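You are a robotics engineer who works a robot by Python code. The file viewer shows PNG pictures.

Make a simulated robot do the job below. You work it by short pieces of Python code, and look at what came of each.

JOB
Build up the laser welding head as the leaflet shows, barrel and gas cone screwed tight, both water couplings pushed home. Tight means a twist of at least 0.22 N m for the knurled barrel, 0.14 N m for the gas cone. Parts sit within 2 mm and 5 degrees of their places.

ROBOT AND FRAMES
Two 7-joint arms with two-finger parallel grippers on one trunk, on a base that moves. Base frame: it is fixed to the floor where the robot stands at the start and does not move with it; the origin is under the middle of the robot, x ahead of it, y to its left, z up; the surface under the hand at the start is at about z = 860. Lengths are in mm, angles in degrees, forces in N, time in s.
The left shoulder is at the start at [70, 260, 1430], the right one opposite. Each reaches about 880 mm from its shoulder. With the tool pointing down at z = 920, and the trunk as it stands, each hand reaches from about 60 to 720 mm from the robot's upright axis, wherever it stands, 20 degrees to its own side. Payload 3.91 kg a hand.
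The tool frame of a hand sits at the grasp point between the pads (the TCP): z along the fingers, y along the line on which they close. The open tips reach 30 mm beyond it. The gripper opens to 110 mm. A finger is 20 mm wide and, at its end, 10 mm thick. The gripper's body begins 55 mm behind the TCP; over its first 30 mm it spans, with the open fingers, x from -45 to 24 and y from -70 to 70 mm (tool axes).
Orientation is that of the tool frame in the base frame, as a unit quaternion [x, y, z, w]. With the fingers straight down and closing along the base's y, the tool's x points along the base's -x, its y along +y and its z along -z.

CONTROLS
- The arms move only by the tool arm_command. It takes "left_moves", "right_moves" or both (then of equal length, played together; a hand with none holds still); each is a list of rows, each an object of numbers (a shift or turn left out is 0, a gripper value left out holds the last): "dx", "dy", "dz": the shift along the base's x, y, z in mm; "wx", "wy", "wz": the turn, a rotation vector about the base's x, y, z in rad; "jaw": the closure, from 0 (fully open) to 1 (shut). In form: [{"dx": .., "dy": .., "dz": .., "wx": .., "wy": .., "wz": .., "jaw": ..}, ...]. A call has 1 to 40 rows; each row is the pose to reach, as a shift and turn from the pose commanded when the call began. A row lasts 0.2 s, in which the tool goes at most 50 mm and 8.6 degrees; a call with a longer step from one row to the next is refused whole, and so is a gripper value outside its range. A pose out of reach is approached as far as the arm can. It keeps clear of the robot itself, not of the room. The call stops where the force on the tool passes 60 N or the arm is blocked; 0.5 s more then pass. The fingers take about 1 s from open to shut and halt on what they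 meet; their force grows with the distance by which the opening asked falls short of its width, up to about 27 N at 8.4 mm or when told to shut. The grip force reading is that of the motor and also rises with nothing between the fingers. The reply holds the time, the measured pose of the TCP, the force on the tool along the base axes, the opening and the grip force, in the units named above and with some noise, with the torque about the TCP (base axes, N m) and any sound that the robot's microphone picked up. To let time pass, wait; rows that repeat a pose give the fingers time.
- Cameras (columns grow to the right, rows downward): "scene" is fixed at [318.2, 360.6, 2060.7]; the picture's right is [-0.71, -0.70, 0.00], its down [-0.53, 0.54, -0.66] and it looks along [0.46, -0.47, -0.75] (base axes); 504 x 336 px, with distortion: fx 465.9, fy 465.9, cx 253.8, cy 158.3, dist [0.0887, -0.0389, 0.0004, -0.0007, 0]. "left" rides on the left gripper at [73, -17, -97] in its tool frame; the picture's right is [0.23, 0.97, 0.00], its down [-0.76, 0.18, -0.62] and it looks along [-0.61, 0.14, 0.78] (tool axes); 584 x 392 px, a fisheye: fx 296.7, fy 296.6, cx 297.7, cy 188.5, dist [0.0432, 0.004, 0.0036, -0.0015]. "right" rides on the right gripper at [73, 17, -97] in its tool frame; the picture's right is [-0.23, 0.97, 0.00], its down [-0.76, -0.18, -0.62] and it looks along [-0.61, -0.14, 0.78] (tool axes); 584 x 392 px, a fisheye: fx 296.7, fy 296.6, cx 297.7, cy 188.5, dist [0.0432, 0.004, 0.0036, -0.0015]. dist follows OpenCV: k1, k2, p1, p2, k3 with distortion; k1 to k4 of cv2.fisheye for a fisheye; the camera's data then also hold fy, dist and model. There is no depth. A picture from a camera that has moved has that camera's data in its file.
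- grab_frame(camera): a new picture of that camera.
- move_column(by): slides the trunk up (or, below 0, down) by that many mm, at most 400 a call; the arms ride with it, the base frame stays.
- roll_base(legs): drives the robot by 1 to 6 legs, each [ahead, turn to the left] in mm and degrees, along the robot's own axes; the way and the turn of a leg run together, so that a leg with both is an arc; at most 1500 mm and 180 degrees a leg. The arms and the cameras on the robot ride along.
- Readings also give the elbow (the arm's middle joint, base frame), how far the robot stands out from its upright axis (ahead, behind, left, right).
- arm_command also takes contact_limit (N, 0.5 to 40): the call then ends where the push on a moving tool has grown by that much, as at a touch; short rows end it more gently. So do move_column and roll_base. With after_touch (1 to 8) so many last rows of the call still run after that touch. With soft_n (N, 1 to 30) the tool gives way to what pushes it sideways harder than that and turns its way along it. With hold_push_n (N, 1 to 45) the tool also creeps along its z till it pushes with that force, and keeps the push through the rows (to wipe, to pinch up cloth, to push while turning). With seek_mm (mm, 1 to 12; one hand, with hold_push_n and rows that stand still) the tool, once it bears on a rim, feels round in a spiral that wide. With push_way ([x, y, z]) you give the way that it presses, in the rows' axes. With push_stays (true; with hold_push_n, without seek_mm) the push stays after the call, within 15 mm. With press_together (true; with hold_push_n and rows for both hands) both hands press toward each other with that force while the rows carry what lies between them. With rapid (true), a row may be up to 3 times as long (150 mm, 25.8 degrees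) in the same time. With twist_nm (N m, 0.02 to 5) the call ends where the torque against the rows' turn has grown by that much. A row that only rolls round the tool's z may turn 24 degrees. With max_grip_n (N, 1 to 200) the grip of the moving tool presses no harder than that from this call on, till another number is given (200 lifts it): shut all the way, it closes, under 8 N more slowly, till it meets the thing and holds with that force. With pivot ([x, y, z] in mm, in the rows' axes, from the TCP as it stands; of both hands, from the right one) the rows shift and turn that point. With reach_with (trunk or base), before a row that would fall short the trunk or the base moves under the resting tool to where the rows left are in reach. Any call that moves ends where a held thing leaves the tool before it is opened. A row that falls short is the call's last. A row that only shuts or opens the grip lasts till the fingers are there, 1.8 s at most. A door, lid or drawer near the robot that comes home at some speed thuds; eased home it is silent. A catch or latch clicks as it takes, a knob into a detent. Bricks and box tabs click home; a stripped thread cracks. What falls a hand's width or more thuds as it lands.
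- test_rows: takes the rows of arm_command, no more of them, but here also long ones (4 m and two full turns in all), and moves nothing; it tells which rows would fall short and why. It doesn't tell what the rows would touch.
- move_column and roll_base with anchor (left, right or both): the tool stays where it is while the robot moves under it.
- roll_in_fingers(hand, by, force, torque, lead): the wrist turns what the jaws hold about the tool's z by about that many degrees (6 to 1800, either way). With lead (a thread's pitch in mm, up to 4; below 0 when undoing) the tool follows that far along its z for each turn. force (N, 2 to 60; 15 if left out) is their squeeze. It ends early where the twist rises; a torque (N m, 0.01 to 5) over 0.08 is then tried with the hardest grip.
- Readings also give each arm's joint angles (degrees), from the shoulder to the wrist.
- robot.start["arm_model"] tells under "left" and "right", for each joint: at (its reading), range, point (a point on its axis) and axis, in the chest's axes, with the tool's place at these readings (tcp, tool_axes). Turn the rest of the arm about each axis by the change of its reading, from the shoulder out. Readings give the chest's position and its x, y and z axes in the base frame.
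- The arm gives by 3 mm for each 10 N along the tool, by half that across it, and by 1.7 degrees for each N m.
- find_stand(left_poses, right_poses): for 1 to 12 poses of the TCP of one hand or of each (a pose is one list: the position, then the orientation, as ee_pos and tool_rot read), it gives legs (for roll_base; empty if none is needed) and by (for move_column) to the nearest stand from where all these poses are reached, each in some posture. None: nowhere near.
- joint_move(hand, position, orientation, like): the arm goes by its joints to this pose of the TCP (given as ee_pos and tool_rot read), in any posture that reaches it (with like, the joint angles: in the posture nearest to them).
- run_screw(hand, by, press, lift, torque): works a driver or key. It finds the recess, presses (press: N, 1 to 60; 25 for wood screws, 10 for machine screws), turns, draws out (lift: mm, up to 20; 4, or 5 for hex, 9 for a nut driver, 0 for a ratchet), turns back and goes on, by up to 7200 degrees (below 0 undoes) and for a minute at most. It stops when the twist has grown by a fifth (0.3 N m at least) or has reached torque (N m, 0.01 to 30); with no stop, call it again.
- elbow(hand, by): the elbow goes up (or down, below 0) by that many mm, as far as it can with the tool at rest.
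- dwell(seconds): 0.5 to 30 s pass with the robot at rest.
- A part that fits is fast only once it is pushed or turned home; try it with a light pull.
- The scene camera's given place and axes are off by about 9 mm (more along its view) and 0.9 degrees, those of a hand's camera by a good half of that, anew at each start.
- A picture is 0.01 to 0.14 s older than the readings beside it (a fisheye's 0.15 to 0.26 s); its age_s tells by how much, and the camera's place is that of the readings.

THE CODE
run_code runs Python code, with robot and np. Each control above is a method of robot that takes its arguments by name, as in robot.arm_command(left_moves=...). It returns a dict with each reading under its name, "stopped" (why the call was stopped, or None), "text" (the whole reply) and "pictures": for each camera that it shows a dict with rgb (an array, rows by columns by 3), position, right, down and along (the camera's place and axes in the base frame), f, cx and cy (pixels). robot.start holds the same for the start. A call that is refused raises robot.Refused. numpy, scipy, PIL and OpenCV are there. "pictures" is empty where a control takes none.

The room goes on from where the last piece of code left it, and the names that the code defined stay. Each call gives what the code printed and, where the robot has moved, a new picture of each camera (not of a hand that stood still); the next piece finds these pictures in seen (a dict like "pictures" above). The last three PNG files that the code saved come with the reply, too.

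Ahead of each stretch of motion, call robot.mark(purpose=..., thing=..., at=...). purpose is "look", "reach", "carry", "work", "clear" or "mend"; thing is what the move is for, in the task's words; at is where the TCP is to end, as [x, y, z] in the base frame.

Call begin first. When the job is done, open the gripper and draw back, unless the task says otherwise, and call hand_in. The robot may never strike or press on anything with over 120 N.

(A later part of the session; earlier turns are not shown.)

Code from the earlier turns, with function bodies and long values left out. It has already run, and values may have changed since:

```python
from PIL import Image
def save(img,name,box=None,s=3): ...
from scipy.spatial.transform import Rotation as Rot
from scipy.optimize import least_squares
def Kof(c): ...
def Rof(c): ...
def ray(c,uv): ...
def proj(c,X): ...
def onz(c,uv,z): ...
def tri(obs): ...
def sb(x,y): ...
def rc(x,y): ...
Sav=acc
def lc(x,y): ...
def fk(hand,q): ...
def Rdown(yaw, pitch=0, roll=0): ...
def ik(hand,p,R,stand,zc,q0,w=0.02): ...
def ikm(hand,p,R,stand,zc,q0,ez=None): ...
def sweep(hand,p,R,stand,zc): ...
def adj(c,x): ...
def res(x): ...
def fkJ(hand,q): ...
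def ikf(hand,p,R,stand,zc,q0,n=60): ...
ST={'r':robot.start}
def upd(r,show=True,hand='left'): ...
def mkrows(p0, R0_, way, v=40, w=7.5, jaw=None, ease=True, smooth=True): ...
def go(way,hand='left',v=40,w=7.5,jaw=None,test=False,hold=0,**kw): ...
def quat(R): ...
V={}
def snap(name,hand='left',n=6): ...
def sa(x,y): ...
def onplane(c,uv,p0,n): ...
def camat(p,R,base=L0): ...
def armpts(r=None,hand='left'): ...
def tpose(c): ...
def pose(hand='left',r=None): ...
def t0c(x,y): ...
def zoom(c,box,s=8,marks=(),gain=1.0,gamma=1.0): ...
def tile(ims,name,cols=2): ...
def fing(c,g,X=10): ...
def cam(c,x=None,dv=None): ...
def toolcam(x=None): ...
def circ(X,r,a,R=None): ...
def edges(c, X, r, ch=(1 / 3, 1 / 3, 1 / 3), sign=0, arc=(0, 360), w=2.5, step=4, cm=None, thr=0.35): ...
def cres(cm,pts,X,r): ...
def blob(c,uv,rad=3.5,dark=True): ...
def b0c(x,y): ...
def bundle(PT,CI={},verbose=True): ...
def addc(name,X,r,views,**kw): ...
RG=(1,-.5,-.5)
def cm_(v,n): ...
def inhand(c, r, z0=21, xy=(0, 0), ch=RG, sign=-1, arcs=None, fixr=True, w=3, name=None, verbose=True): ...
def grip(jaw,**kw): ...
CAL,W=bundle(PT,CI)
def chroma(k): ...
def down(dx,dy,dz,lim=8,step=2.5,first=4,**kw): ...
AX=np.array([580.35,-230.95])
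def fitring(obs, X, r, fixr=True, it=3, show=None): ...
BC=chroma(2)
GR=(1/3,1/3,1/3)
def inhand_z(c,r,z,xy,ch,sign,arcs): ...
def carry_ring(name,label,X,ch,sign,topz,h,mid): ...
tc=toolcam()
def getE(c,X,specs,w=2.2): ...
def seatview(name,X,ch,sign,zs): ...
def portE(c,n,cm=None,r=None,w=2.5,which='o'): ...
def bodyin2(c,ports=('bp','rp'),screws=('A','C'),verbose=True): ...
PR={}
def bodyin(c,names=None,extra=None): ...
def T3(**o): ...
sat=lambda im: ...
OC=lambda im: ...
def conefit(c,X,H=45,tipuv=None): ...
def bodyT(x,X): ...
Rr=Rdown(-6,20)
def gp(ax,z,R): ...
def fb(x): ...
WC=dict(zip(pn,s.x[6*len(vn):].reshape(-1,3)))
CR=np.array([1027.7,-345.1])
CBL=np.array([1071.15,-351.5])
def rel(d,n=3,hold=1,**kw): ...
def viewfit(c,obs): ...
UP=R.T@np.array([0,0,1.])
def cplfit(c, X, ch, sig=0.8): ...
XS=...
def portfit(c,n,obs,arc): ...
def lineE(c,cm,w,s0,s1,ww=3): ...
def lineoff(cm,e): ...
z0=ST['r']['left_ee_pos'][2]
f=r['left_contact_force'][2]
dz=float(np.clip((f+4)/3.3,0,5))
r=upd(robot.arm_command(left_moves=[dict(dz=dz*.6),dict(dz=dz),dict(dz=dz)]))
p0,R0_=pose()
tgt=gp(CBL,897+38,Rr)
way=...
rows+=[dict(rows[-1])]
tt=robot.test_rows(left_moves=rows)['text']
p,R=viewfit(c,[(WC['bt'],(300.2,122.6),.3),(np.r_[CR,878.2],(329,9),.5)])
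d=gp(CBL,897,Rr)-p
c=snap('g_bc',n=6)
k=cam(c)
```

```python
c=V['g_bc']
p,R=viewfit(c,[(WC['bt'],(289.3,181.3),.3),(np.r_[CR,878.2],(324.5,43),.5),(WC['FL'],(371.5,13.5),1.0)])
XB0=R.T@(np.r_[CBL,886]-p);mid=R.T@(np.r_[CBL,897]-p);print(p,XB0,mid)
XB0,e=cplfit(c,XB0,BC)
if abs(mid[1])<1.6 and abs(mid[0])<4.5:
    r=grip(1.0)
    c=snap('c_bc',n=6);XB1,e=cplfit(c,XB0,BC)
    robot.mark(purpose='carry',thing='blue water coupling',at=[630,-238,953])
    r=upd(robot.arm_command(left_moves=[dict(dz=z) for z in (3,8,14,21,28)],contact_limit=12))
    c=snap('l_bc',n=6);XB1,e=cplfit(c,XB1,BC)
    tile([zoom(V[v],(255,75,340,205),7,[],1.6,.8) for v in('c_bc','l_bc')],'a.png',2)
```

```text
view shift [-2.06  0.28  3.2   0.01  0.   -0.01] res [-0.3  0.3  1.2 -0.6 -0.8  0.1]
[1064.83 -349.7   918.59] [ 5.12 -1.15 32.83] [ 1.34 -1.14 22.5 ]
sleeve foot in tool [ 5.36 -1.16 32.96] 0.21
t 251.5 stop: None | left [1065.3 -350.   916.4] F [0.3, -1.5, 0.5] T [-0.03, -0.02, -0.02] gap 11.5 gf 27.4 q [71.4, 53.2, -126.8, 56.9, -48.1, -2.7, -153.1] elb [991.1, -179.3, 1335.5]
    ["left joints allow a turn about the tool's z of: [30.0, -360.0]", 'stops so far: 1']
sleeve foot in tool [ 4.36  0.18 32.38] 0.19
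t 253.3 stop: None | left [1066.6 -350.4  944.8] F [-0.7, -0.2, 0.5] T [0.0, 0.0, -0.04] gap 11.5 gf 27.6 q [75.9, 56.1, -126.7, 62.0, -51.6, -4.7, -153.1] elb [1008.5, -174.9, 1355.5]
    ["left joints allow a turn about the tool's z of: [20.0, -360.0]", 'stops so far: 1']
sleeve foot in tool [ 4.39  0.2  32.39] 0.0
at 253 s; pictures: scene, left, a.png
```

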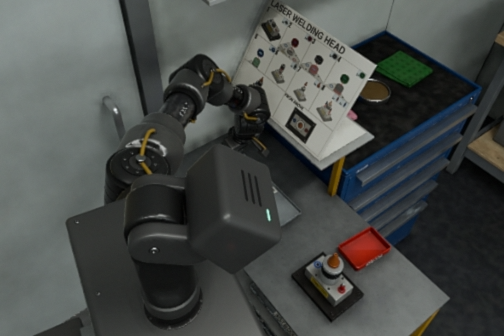

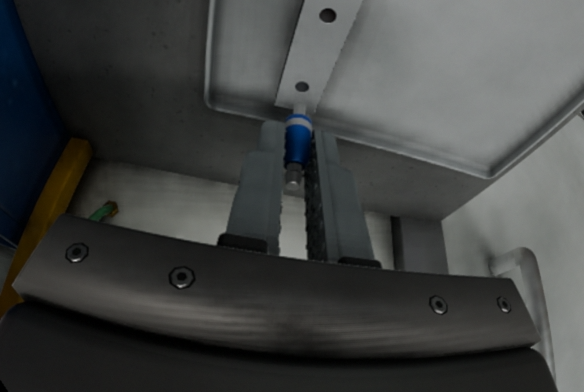

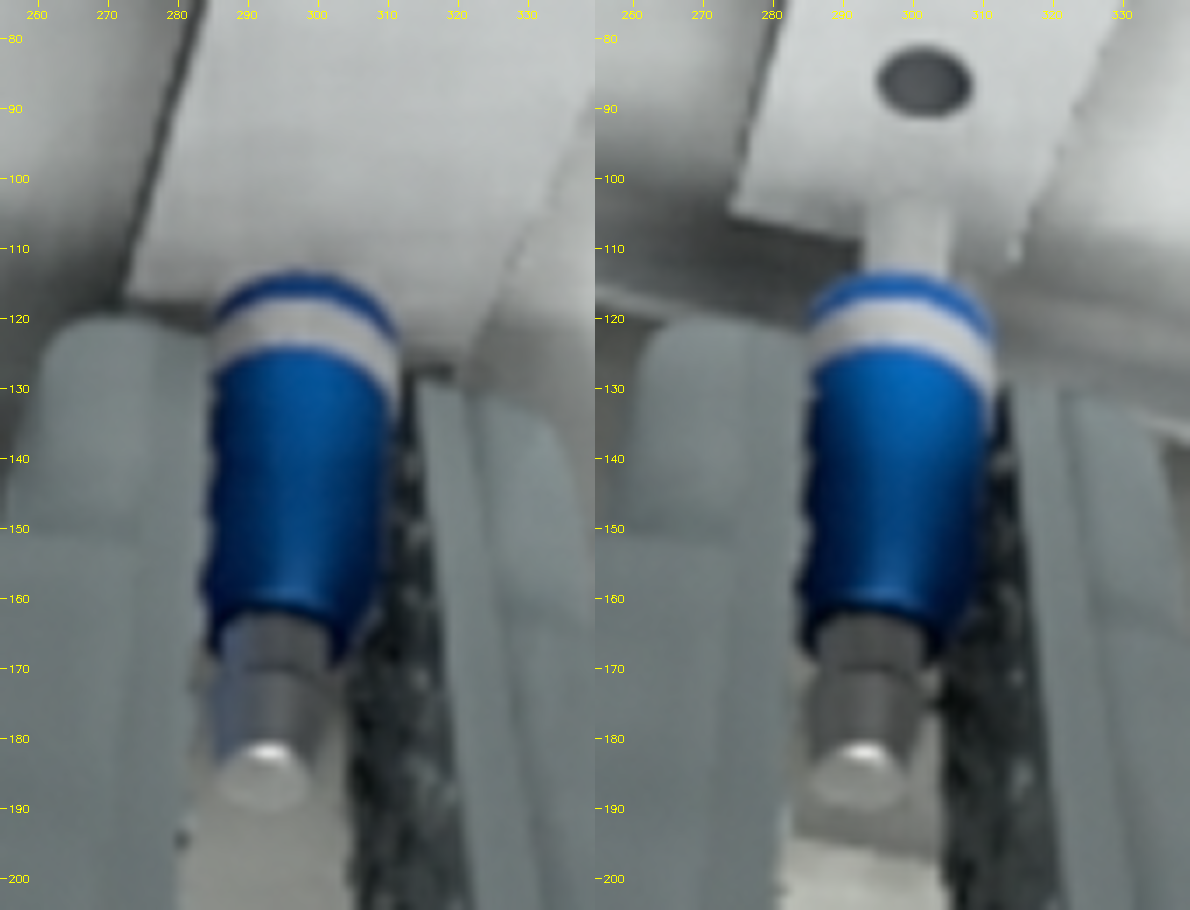

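```python
c=V['c_bc'];hu=blob(c,(327,47),12);print(hu)
p,R=viewfit(c,[(WC['bt'],(292.7,185.6),.3),(np.r_[CR,878.2],hu,.5)]);Xalt=R.T@(np.r_[CBL,886]-p);print(p,Xalt)
XB1,e=cplfit(V['l_bc'],(XB1+Xalt)/2,BC)
Rb2=Rdown(172,20)
p0,R0_=pose();tgt=np.r_[W['bp'][:2],943]-Rb2@XB1
way=[((1030,-300,975),Rdown(0,20)),((960,-235,1000),Rdown(28,20)),((860,-200,1010),Rdown(75,20)),((760,-205,1010),Rdown(122,20)),((680,-235,1000),Rdown(162,20)),(tgt+[7,-1,10],Rb2),(tgt,Rb2)]
rows=mkrows(p0,R0_,way,38,7.8);rows+=[dict(rows[-1])]*2
tt=robot.test_rows(left_moves=rows)['text'];print(tt,len(rows))
if tt.startswith('every'):
    upd(robot.arm_command(left_moves=rows))
    c=snap('p_bc',n=8);XB2,e=cplfit(c,XB1,BC);print(tpose(c)[0],tgt)
    cm=cam(c)
    tile([zoom(c,(215,50,385,215),7,[e,proj(cm,np.array([W[n] for n in('bp','A','B','C','D','k1','k2')]))],1.2,.9)],'a.png',1)
```

```text
[326.24  45.05]
view shift [-0.77 -2.06 -0.57  0.04  0.01 -0.04] res [-1.  -0.2  5.6  0.2]
[1065.26 -351.14  916.51] [ 4.91  0.27 30.68]
sleeve foot in tool [ 4.75  0.11 31.61] 0.09
every row is in reach 28
t 259.2 stop: None | left [ 630.1 -238.8  974. ] F [0.7, -1.2, -0.1] T [0.01, -0.01, 0.01] gap 11.5 gf 26.8 q [66.6, 43.4, -96.7, 100.5, -51.5, -11.5, 60.1] elb [937.1, -201.7, 1307.3]
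    ["left joints allow a turn about the tool's z of: [240.0, -120.0]", 'stops so far: 1']
sleeve foot in tool [ 4.98  0.04 31.6 ] 0.42
[ 629.46 -238.47  974.29] [ 631.38 -238.11  974.33]
at 259 s; pictures: scene, left, a.png
```

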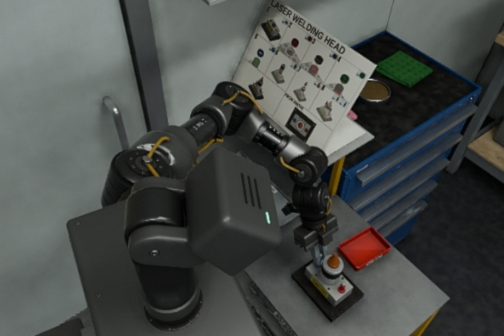

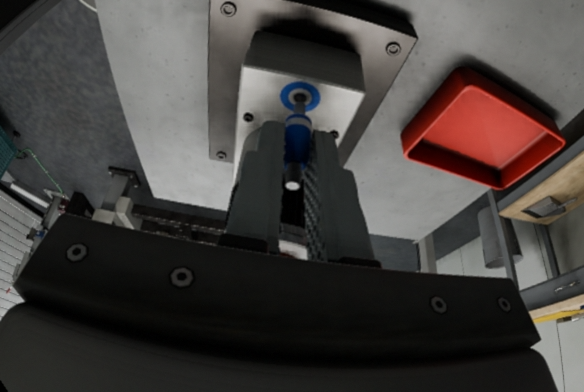

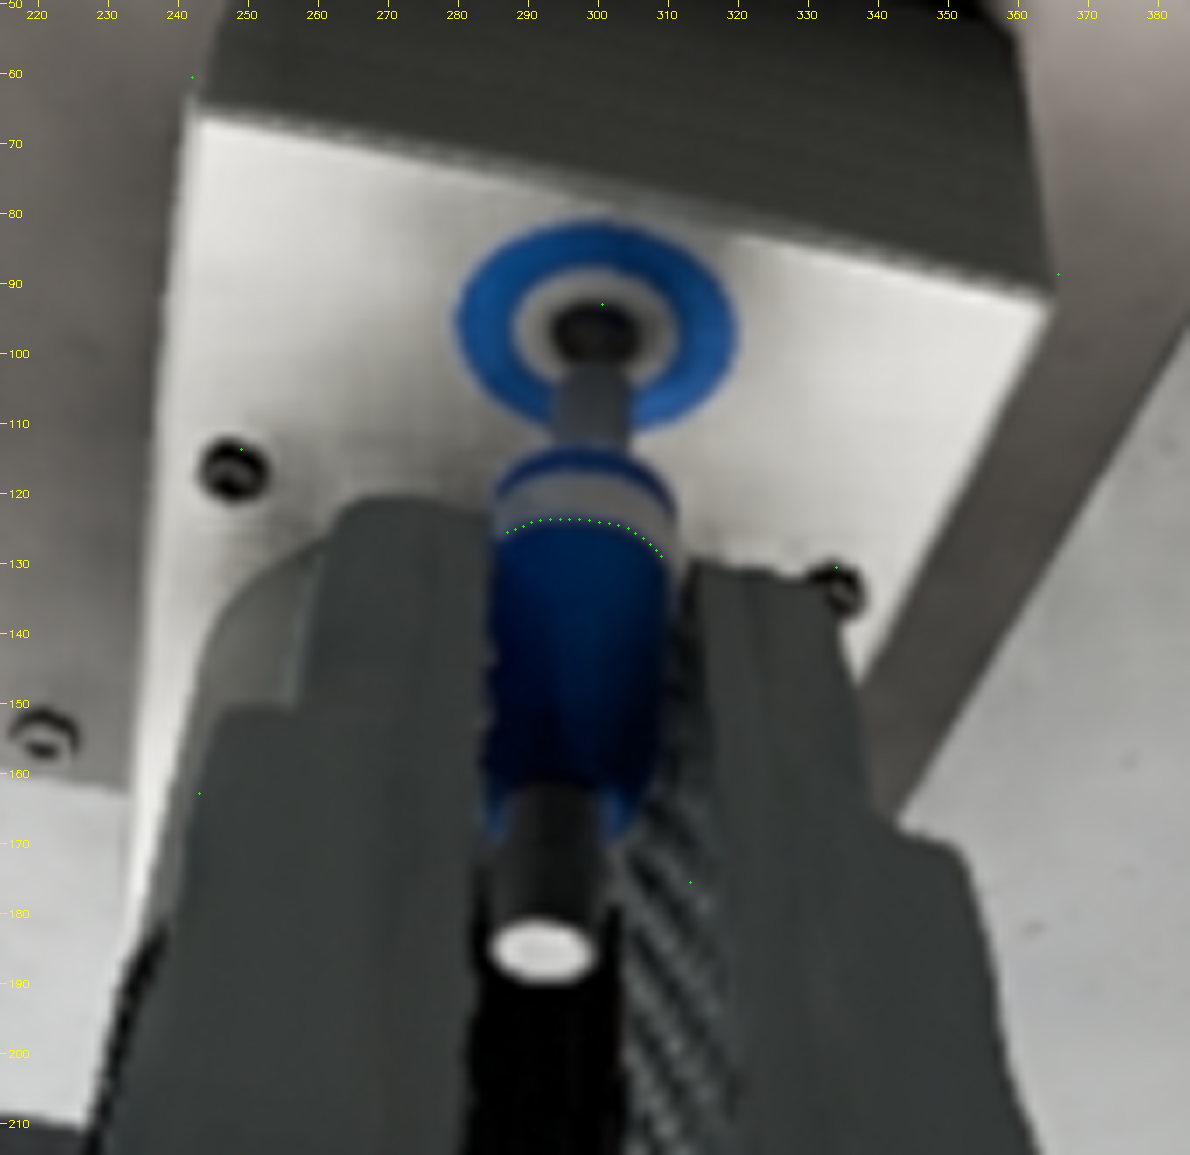

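```python
def pfit(c,n,uv,scr,arc,rg):
    p,R=viewfit(c,[(W[n],uv,.4)]);d=np.r_[p-c['tp'][0],0,0,0];ch=BC if n[0]=='b' else RG
    for it in range(4):
        cm=cam(c,dv=d);E=[(W[n][:3],PR['o']+.04,edges(c,W[n][:3],PR['o'],ch,-1,arc,2,4,cm=cm)),(W[scr],PR['s'],edges(c,W[scr],PR['s'],GR,1,(0,360),2.5,10,cm=cm))]
        Ls=[(w,lineE(c,cm,w,*rg)) for w in (31.0,-31.3)]
        s=least_squares(lambda d:np.r_[np.concatenate([cres(cam(c,dv=d),e,X,r)/.25*np.sqrt(6/len(e)) for X,r,e in E]),np.concatenate([(lineoff(cam(c,dv=d),e)-w)/.12*np.sqrt(3/len(e)) for w,e in Ls]),d/np.array([2,2,2,.12,.12,.3])],d,loss='soft_l1');d=s.x
    p,R=c['tp'];print('shift',d);return p+d[:3],Rot.from_rotvec(np.radians(d[3:])).as_matrix()@R
for v,uv in (('p_rc',(303.2,106)),('s_rc',(298.5,115.3))):
    p,R=pfit(V[v],'rp',uv,'D',(80,280),(-54,-22));print(v,'foot - port',p+R@XS-W['rp'])
p,R=pfit(V['p_bc'],'bp',(299.8,97),'A',(-100,100),(22,54));print('blue foot - port',p+R@XB1-W['bp'],'up',R@UP)
# size of the two couplings in the hand, as a check of their depth
for v,X,ch in (('l_rc',XS,RG),('l_bc',XB1,BC)):
    im=V[v]['img'].mean(2);print(v,proj(tc,X+UP*28.5))
```

```text
view shift [-2.06  0.69 -1.33  0.    0.01  0.  ] res [ 0.1 -0.2]
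shift [-1.69  1.09 -2.38 -0.23 -0.18  0.37]
p_rc foot - port [-2.37 -1.78 24.07]
view shift [-2.59 -0.01 -2.1   0.    0.01 -0.  ] res [ 0.  -0.2]
shift [-1.1   0.24 -4.25 -0.15 -0.15  0.29]
s_rc foot - port [ 0.2   0.23 13.81]
view shift [ 1.74 -0.14 -1.16 -0.   -0.01 -0.  ] res [ 0.  -0.2]
shift [ 0.65 -0.37 -2.89  0.06  0.16  0.49]
blue foot - port [-1.35 -0.73 24.17] up [0. 0. 1.]
l_rc [290.97 188.6 ]
l_bc [291.7  184.52]
at 259 s; pictures: none, as the robot has not moved
```

```python
z0=ST['r']['left_ee_pos'][2]
rows=[dict(dx=1.35,dy=0.7,dz=z) for z in (-0.7,-2,-3.5,-5,-6.5,-8,-10,-12,-14,-16,-18,-20)]
r=upd(robot.arm_command(left_moves=rows,contact_limit=5));print('went',z0-r['left_ee_pos'][2])
c=snap('s_bc',n=6);X_,e=cplfit(c,XB1,BC)
tile([zoom(c,(235,65,365,205),8,[e],1.4,.8)],'a.png',1)
```

```text
t 261.5 stop: stopped in row 9 (left hand): the force on the tool changed by as much as was asked; the commanded pose now lies on the row's line, as far along as the tool got | left [ 630.5 -237.8  963.1] F [-0.8, 0.6, -3.5] T [0.03, 0.0, 0.04] gap 11.5 gf 27.1 q [65.2, 43.3, -96.8, 99.4, -50.3, -11.7, 58.6] elb [936.9, -199.3, 1299.9]
    ["left joints allow a turn about the tool's z of: [240.0, -120.0]", 'stops so far: 1', "stopped in row 9 (left hand): the force on the tool changed by as much as was asked; the commanded pose now lies on the row's line, as far along as the tool got"]
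went 10.899999999999977
sleeve foot in tool [ 4.91  0.12 31.61] 0.34
at 262 s; pictures: scene, left, a.png
```

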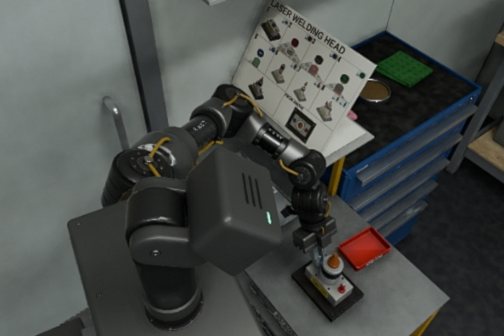

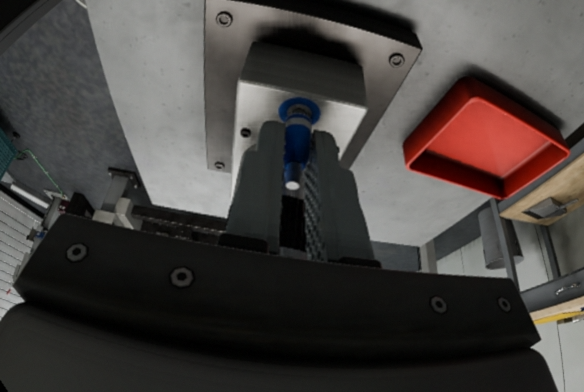

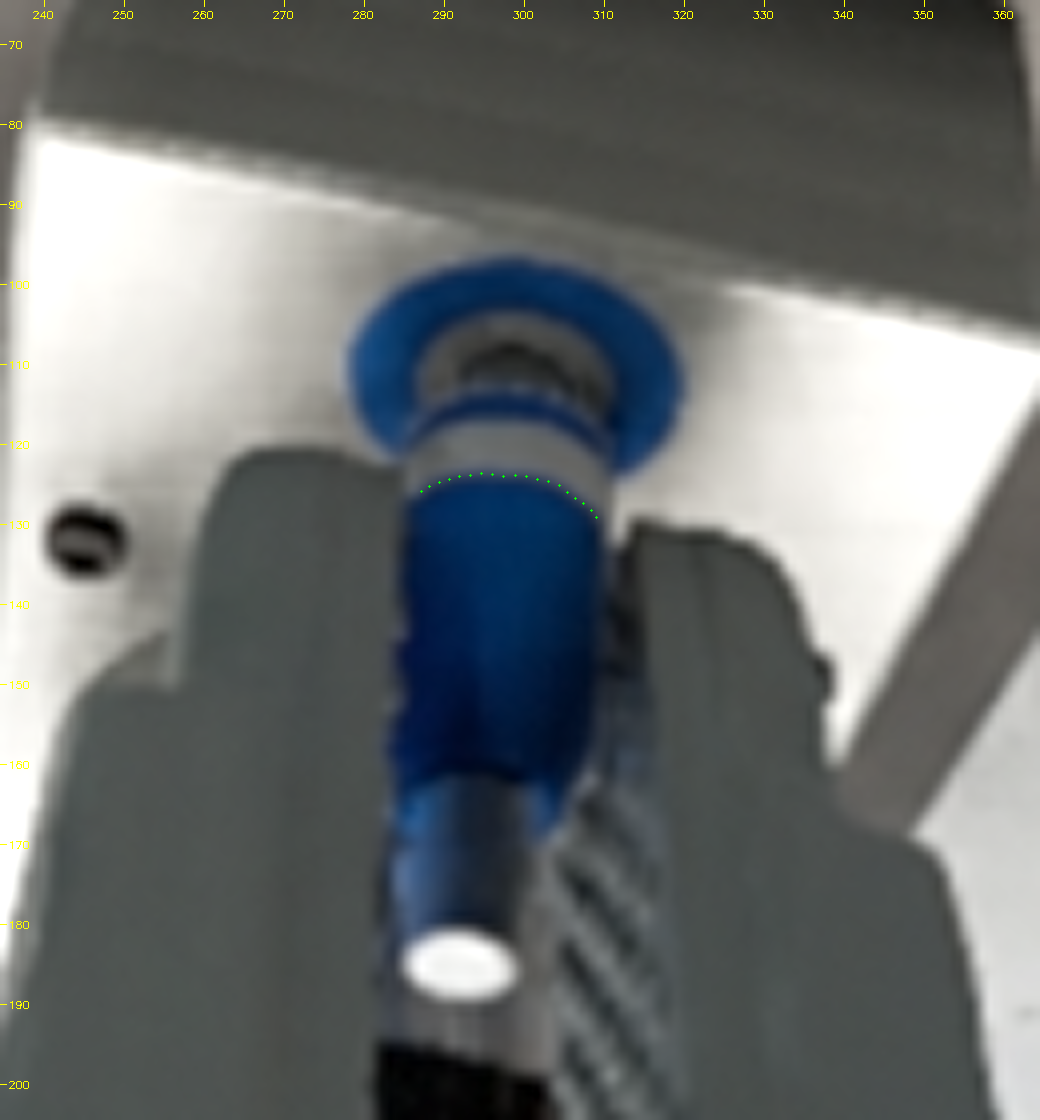

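```python
robot.mark(purpose='work',thing='blue water coupling',at=[630.5,-237.8,955])
z0=ST['r']['left_ee_pos'][2]
r=upd(robot.arm_command(left_moves=[{} for i in range(9)],hold_push_n=24,push_way=[0,0,-1]));print('went',z0-r['left_ee_pos'][2])
c=snap('s2_bc',n=6)
if 'snap' in r['text']:
    z1=r['left_ee_pos'][2];dz=float(np.clip(9.8*r['left_contact_force'][2]/22.1,0,10.5))
    r=upd(robot.arm_command(left_moves=[dict(dz=dz*u) for u in(.35,.7,.92,1,1)]));print(dz,'rose',r['left_ee_pos'][2]-z1)
    c=snap('s3_bc',n=6)
tile([zoom(V['s2_bc'],(255,85,345,200),7,[],1.6,.8),zoom(c,(255,85,345,200),7,[],1.6,.8)],'a.png',2)
```

```text
t 263.6 stop: None | left [ 631.8 -237.5  955. ] F [1.8, 2.3, 22.8] T [0.12, 0.06, 0.02] gap 11.5 gf 27.0 q [64.1, 43.0, -96.6, 97.6, -49.1, -11.3, 56.9] elb [934.0, -195.3, 1292.9]
    ["left joints allow a turn about the tool's z of: [240.0, -120.0]", 'heard: snap', 'stops so far: 1']
went 8.100000000000023
t 264.6 stop: None | left [ 631.6 -237.6  955.1] F [-2.0, 1.4, -0.9] T [-0.02, 0.14, 0.02] gap 11.5 gf 26.7 q [64.1, 43.1, -96.5, 98.1, -49.5, -11.6, 57.4] elb [934.0, -195.3, 1292.9]
    ["left joints allow a turn about the tool's z of: [240.0, -120.0]", 'stops so far: 1']
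10.110407239819006 rose 0.10000000000002274
at 265 s; pictures: scene, left, a.png
```

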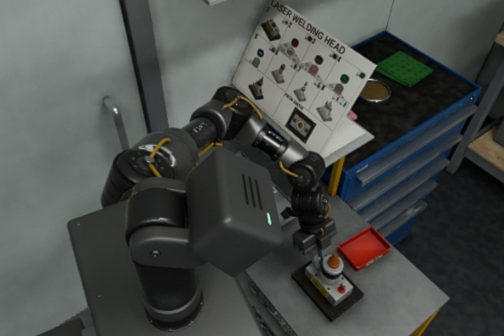

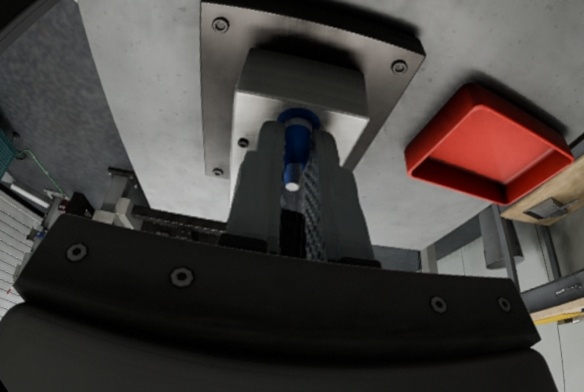

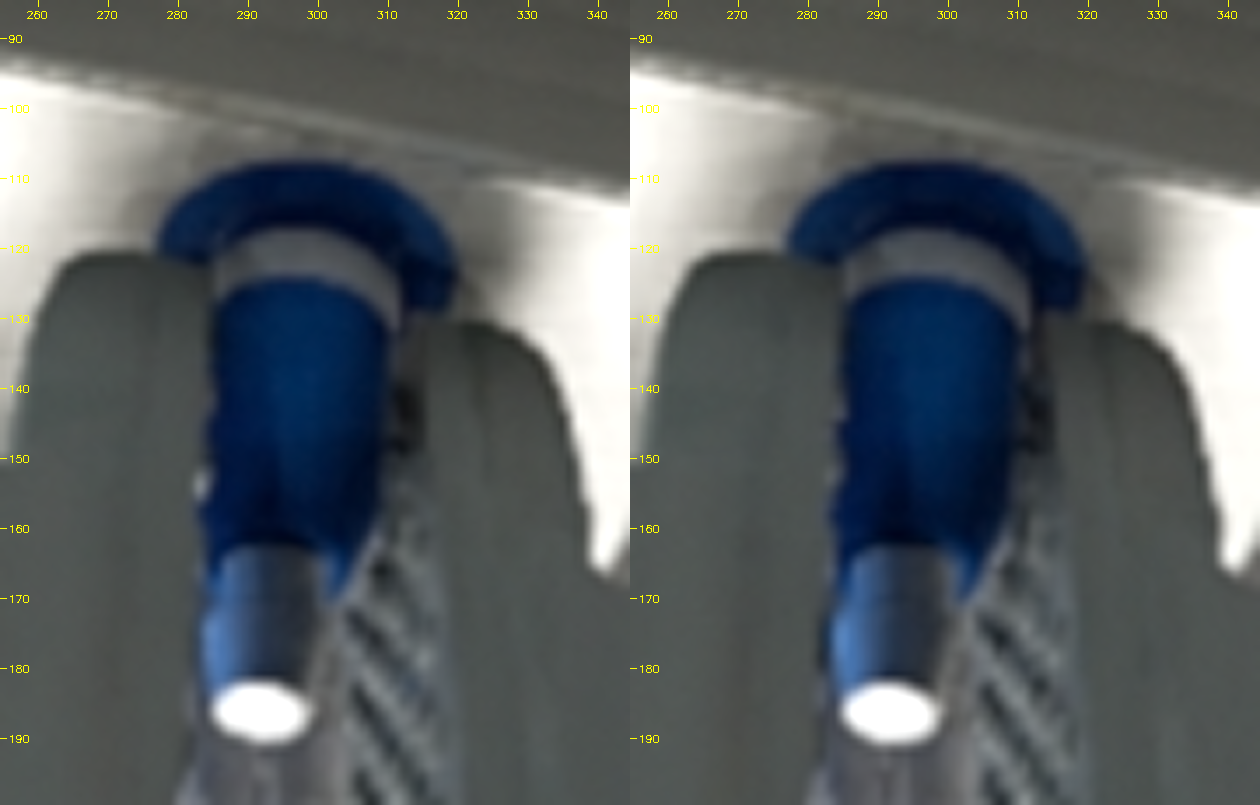

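```python
fin=np.array([705,-172,1060.])
robot.mark(purpose='clear',thing='blue water coupling',at=[float(v) for v in fin])
grip(0.68)
p0,R0_=pose()
way=[(p0+[9,-1,25],Rb2),(p0+[24,0,55],Rdown(176,22)),(fin,Rdown(198,35))]
rows=mkrows(p0,R0_,way,30,7);rows+=[dict(rows[-1])]
for i,rw in enumerate(rows):
    if i>=3: rw['jaw']=0.0
tt=robot.test_rows(left_moves=rows)['text'];print(tt,len(rows))
if tt.startswith('every'):
    upd(robot.arm_command(left_moves=rows))
    c=snap('fin',n=10)
    a=zoom(c,(200,20,400,215),6,[],1.3,.85)[::-1,::-1].copy();Image.fromarray(a).save('a.png')
    acc=np.mean([robot.grab_frame(camera='scene')['pictures']['scene']['rgb'].astype(float) for i in range(10)],0)
    tile([zoom({'img':Sav},(170,0,450,336),3,[],1.4,.85),zoom({'img':acc},(170,0,450,336),3,[],1.4,.85)],'b.png',2)
```

```text
t 265.4 stop: None | left [ 632.1 -238.2  953.9] F [0.4, -0.2, 0.6] T [0.01, -0.02, 0.02] gap 35.5 gf 0.0 q [64.1, 43.2, -96.5, 98.1, -49.5, -11.5, 57.2] elb [933.1, -198.0, 1294.4]
    ["left joints allow a turn about the tool's z of: [240.0, -120.0]", 'stops so far: 1']
every row is in reach 8
t 267.3 stop: None | left [ 704.3 -171.4 1060.9] F [-0.1, -0.2, -0.4] T [0.02, -0.01, 0.0] gap 109.5 gf 0.0 q [56.9, 70.0, -88.9, 132.3, -35.0, -25.6, 76.8] elb [1078.8, -107.9, 1339.6]
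    ["left joints allow a turn about the tool's z of: [250.0, -90.0]", 'stops so far: 1']
at 267 s; pictures: scene, left, a.png, b.png
```

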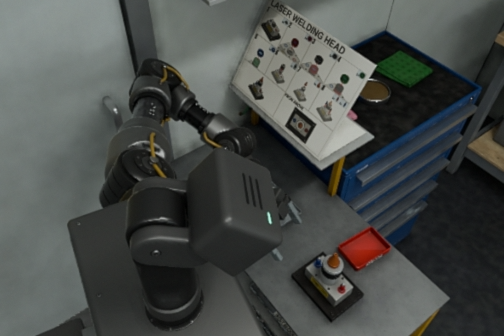

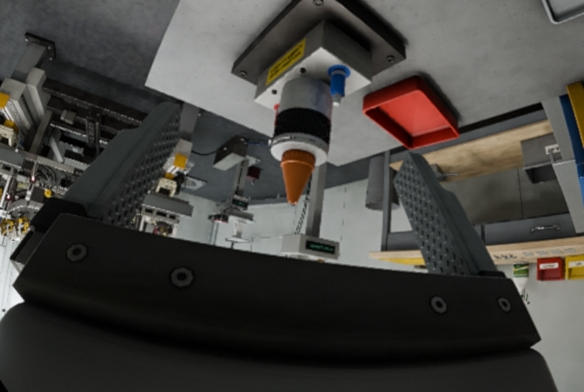

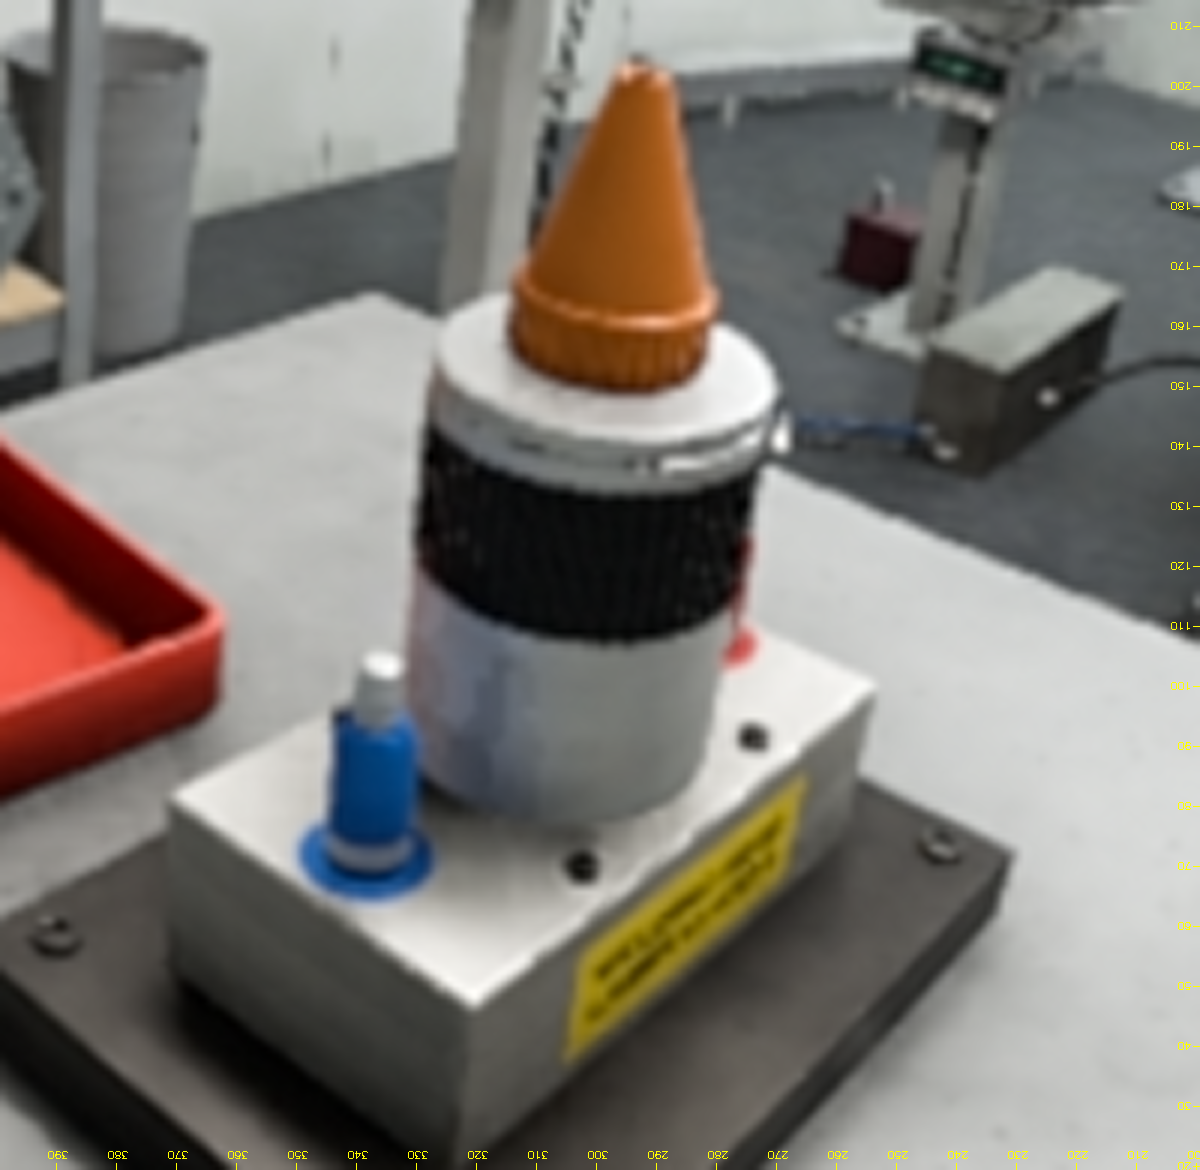

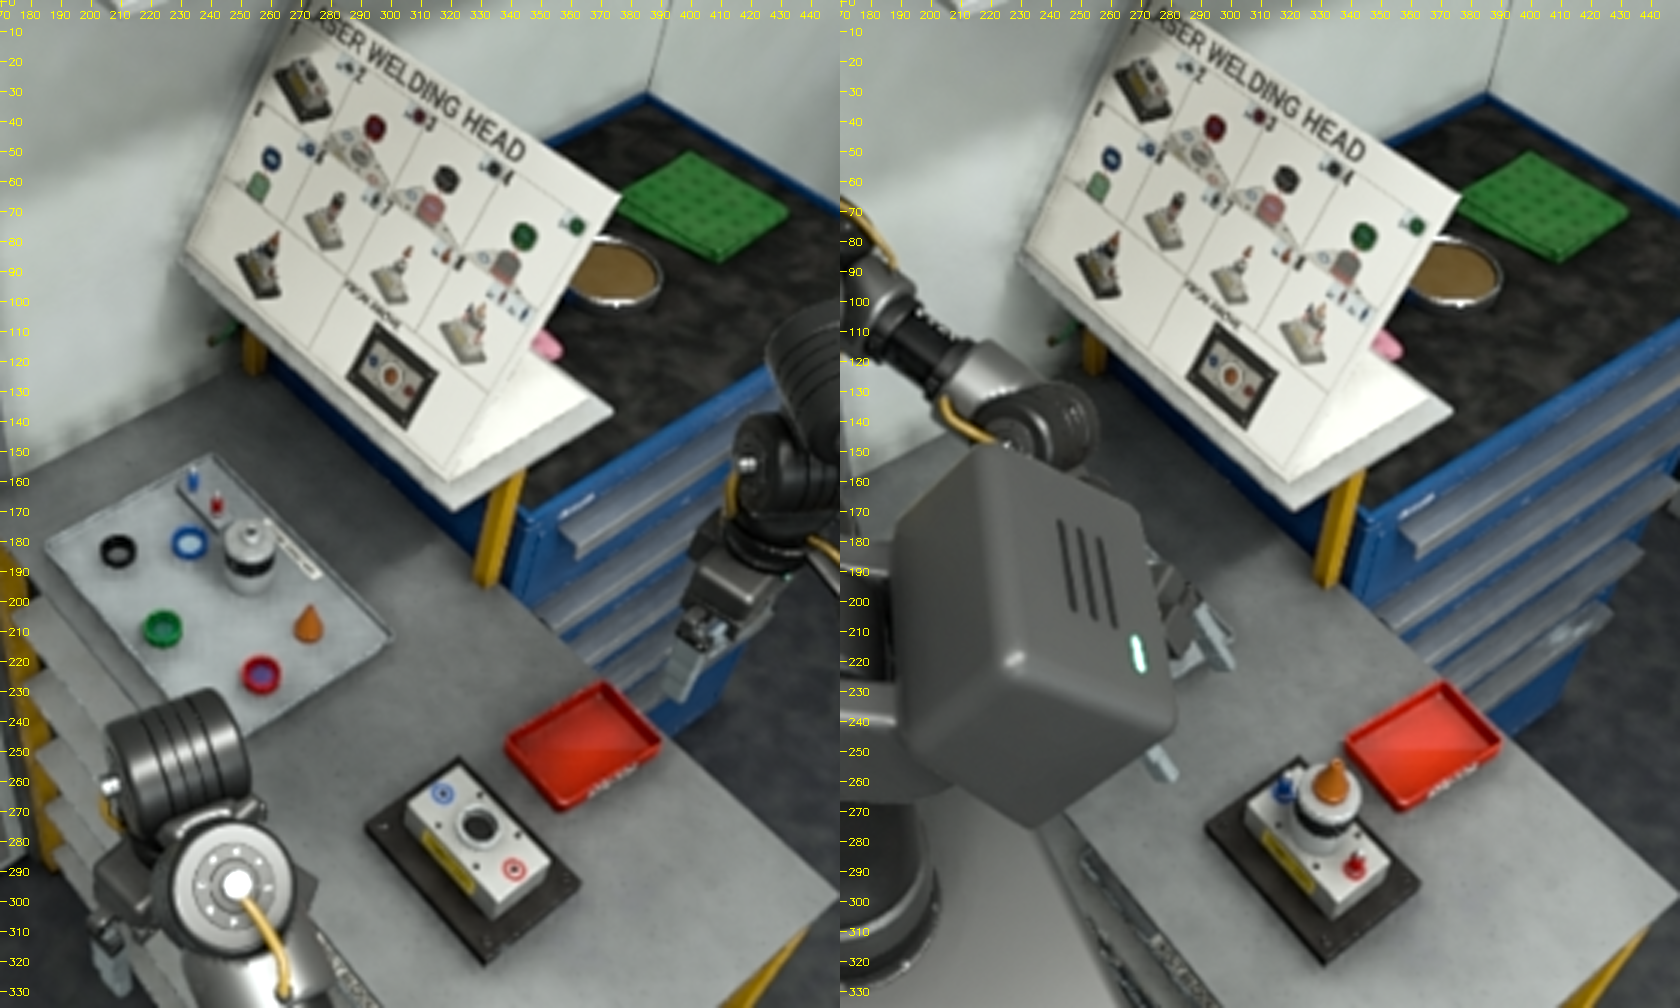

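```python
c=V['fin']
def fu(x,y): return (200+(1200-x)/6-.5,20+(1170-y)/6-.5)
p,R=viewfit(c,[(W['A'],fu(581,867),.4),(W['B'],fu(753,738),.4),(W['k1'],fu(473,1008),.7),(W['k2'],fu(168,800),.7),(W['k4'],fu(876,686),.7),(W['p2'],fu(57,935),.7),(W['p3'],fu(941,845),.7)])
k=cam(dict(c,tp=(p,R)));a0=np.degrees(np.arctan2(*(k['position'][:2]-AX)[::-1]))
def zof(r,z,ch,sg,half=45):
    e=edges(c,np.r_[AX,z],r,ch,sg,(a0-half,a0+half),3,4,cm=k);s=least_squares(lambda x:cres(k,e,np.r_[AX,x],r),[z],loss='soft_l1',f_scale=.3);return round(float(s.x[0]),1),round(float(s.fun.std()),2)
print('barrel foot',zof(25.3,916.5,GR,0),'body top 915.8')
print('barrel shoulder',zof(24.86,987,GR,-1),'cone foot',zof(15.05,987,OC,-1))
for n,u in (('cone tip',fu(643,70)),):
    d=ray(k,u);t=np.linalg.norm(k['position'][:2]-AX)/np.linalg.norm(d[:2]);print(n,k['position']+t*d)
a=zoom(c,(250,55,360,215),7,[proj(k,circ(np.r_[AX,z],r_,np.arange(a0-90,a0+90,8.))) for z,r_ in((915.8,25.3),(987,24.86),(987,15.05))],1.3,.85)[::-1,::-1].copy();Image.fromarray(a).save('a.png')
```

```text
view shift [-0.1   1.25  0.17  0.01 -0.   -0.  ] res [-0.2  0.1 -0.5 -0.1 -0.  -0.5 -0.1  1.3  0.5  1.4  0.3 -1.1  0.4 -0.7]
barrel foot (917.2, 1.41) body top 915.8
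barrel shoulder (986.1, 0.27) cone foot (989.4, 0.13)
cone tip [ 580.46 -231.18 1032.55]
at 267 s; pictures: a.png
```

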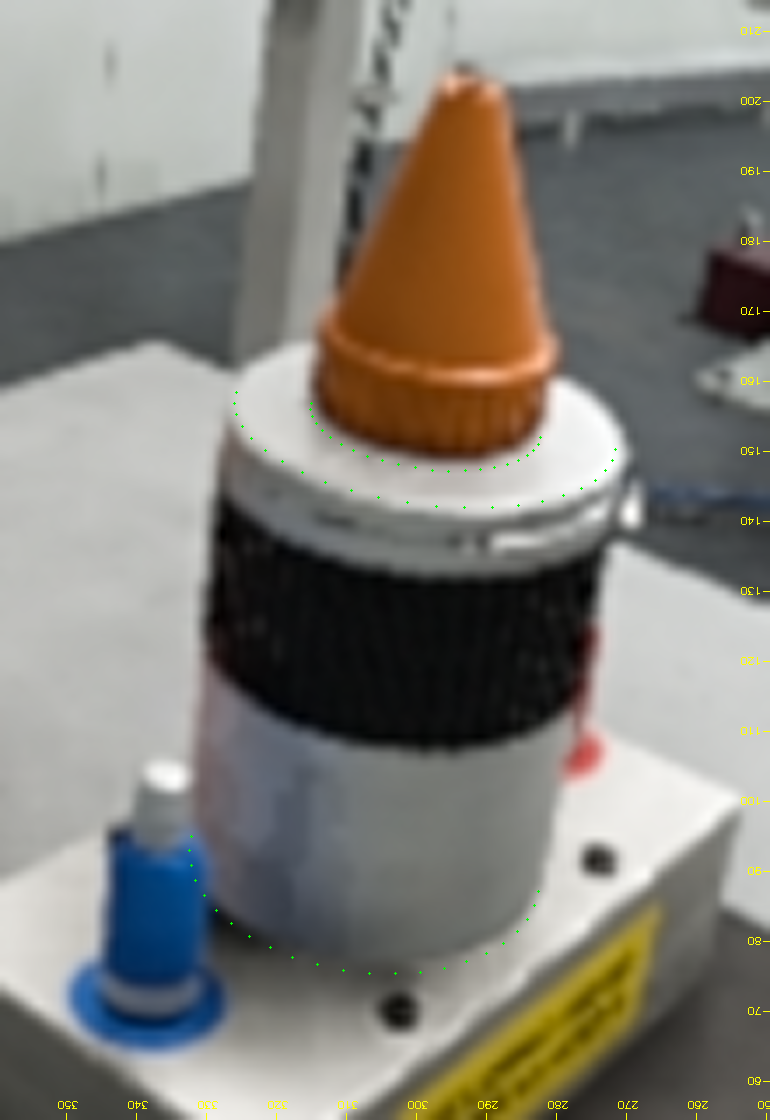

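Request:
hand_in()

```text
Handed in.
```

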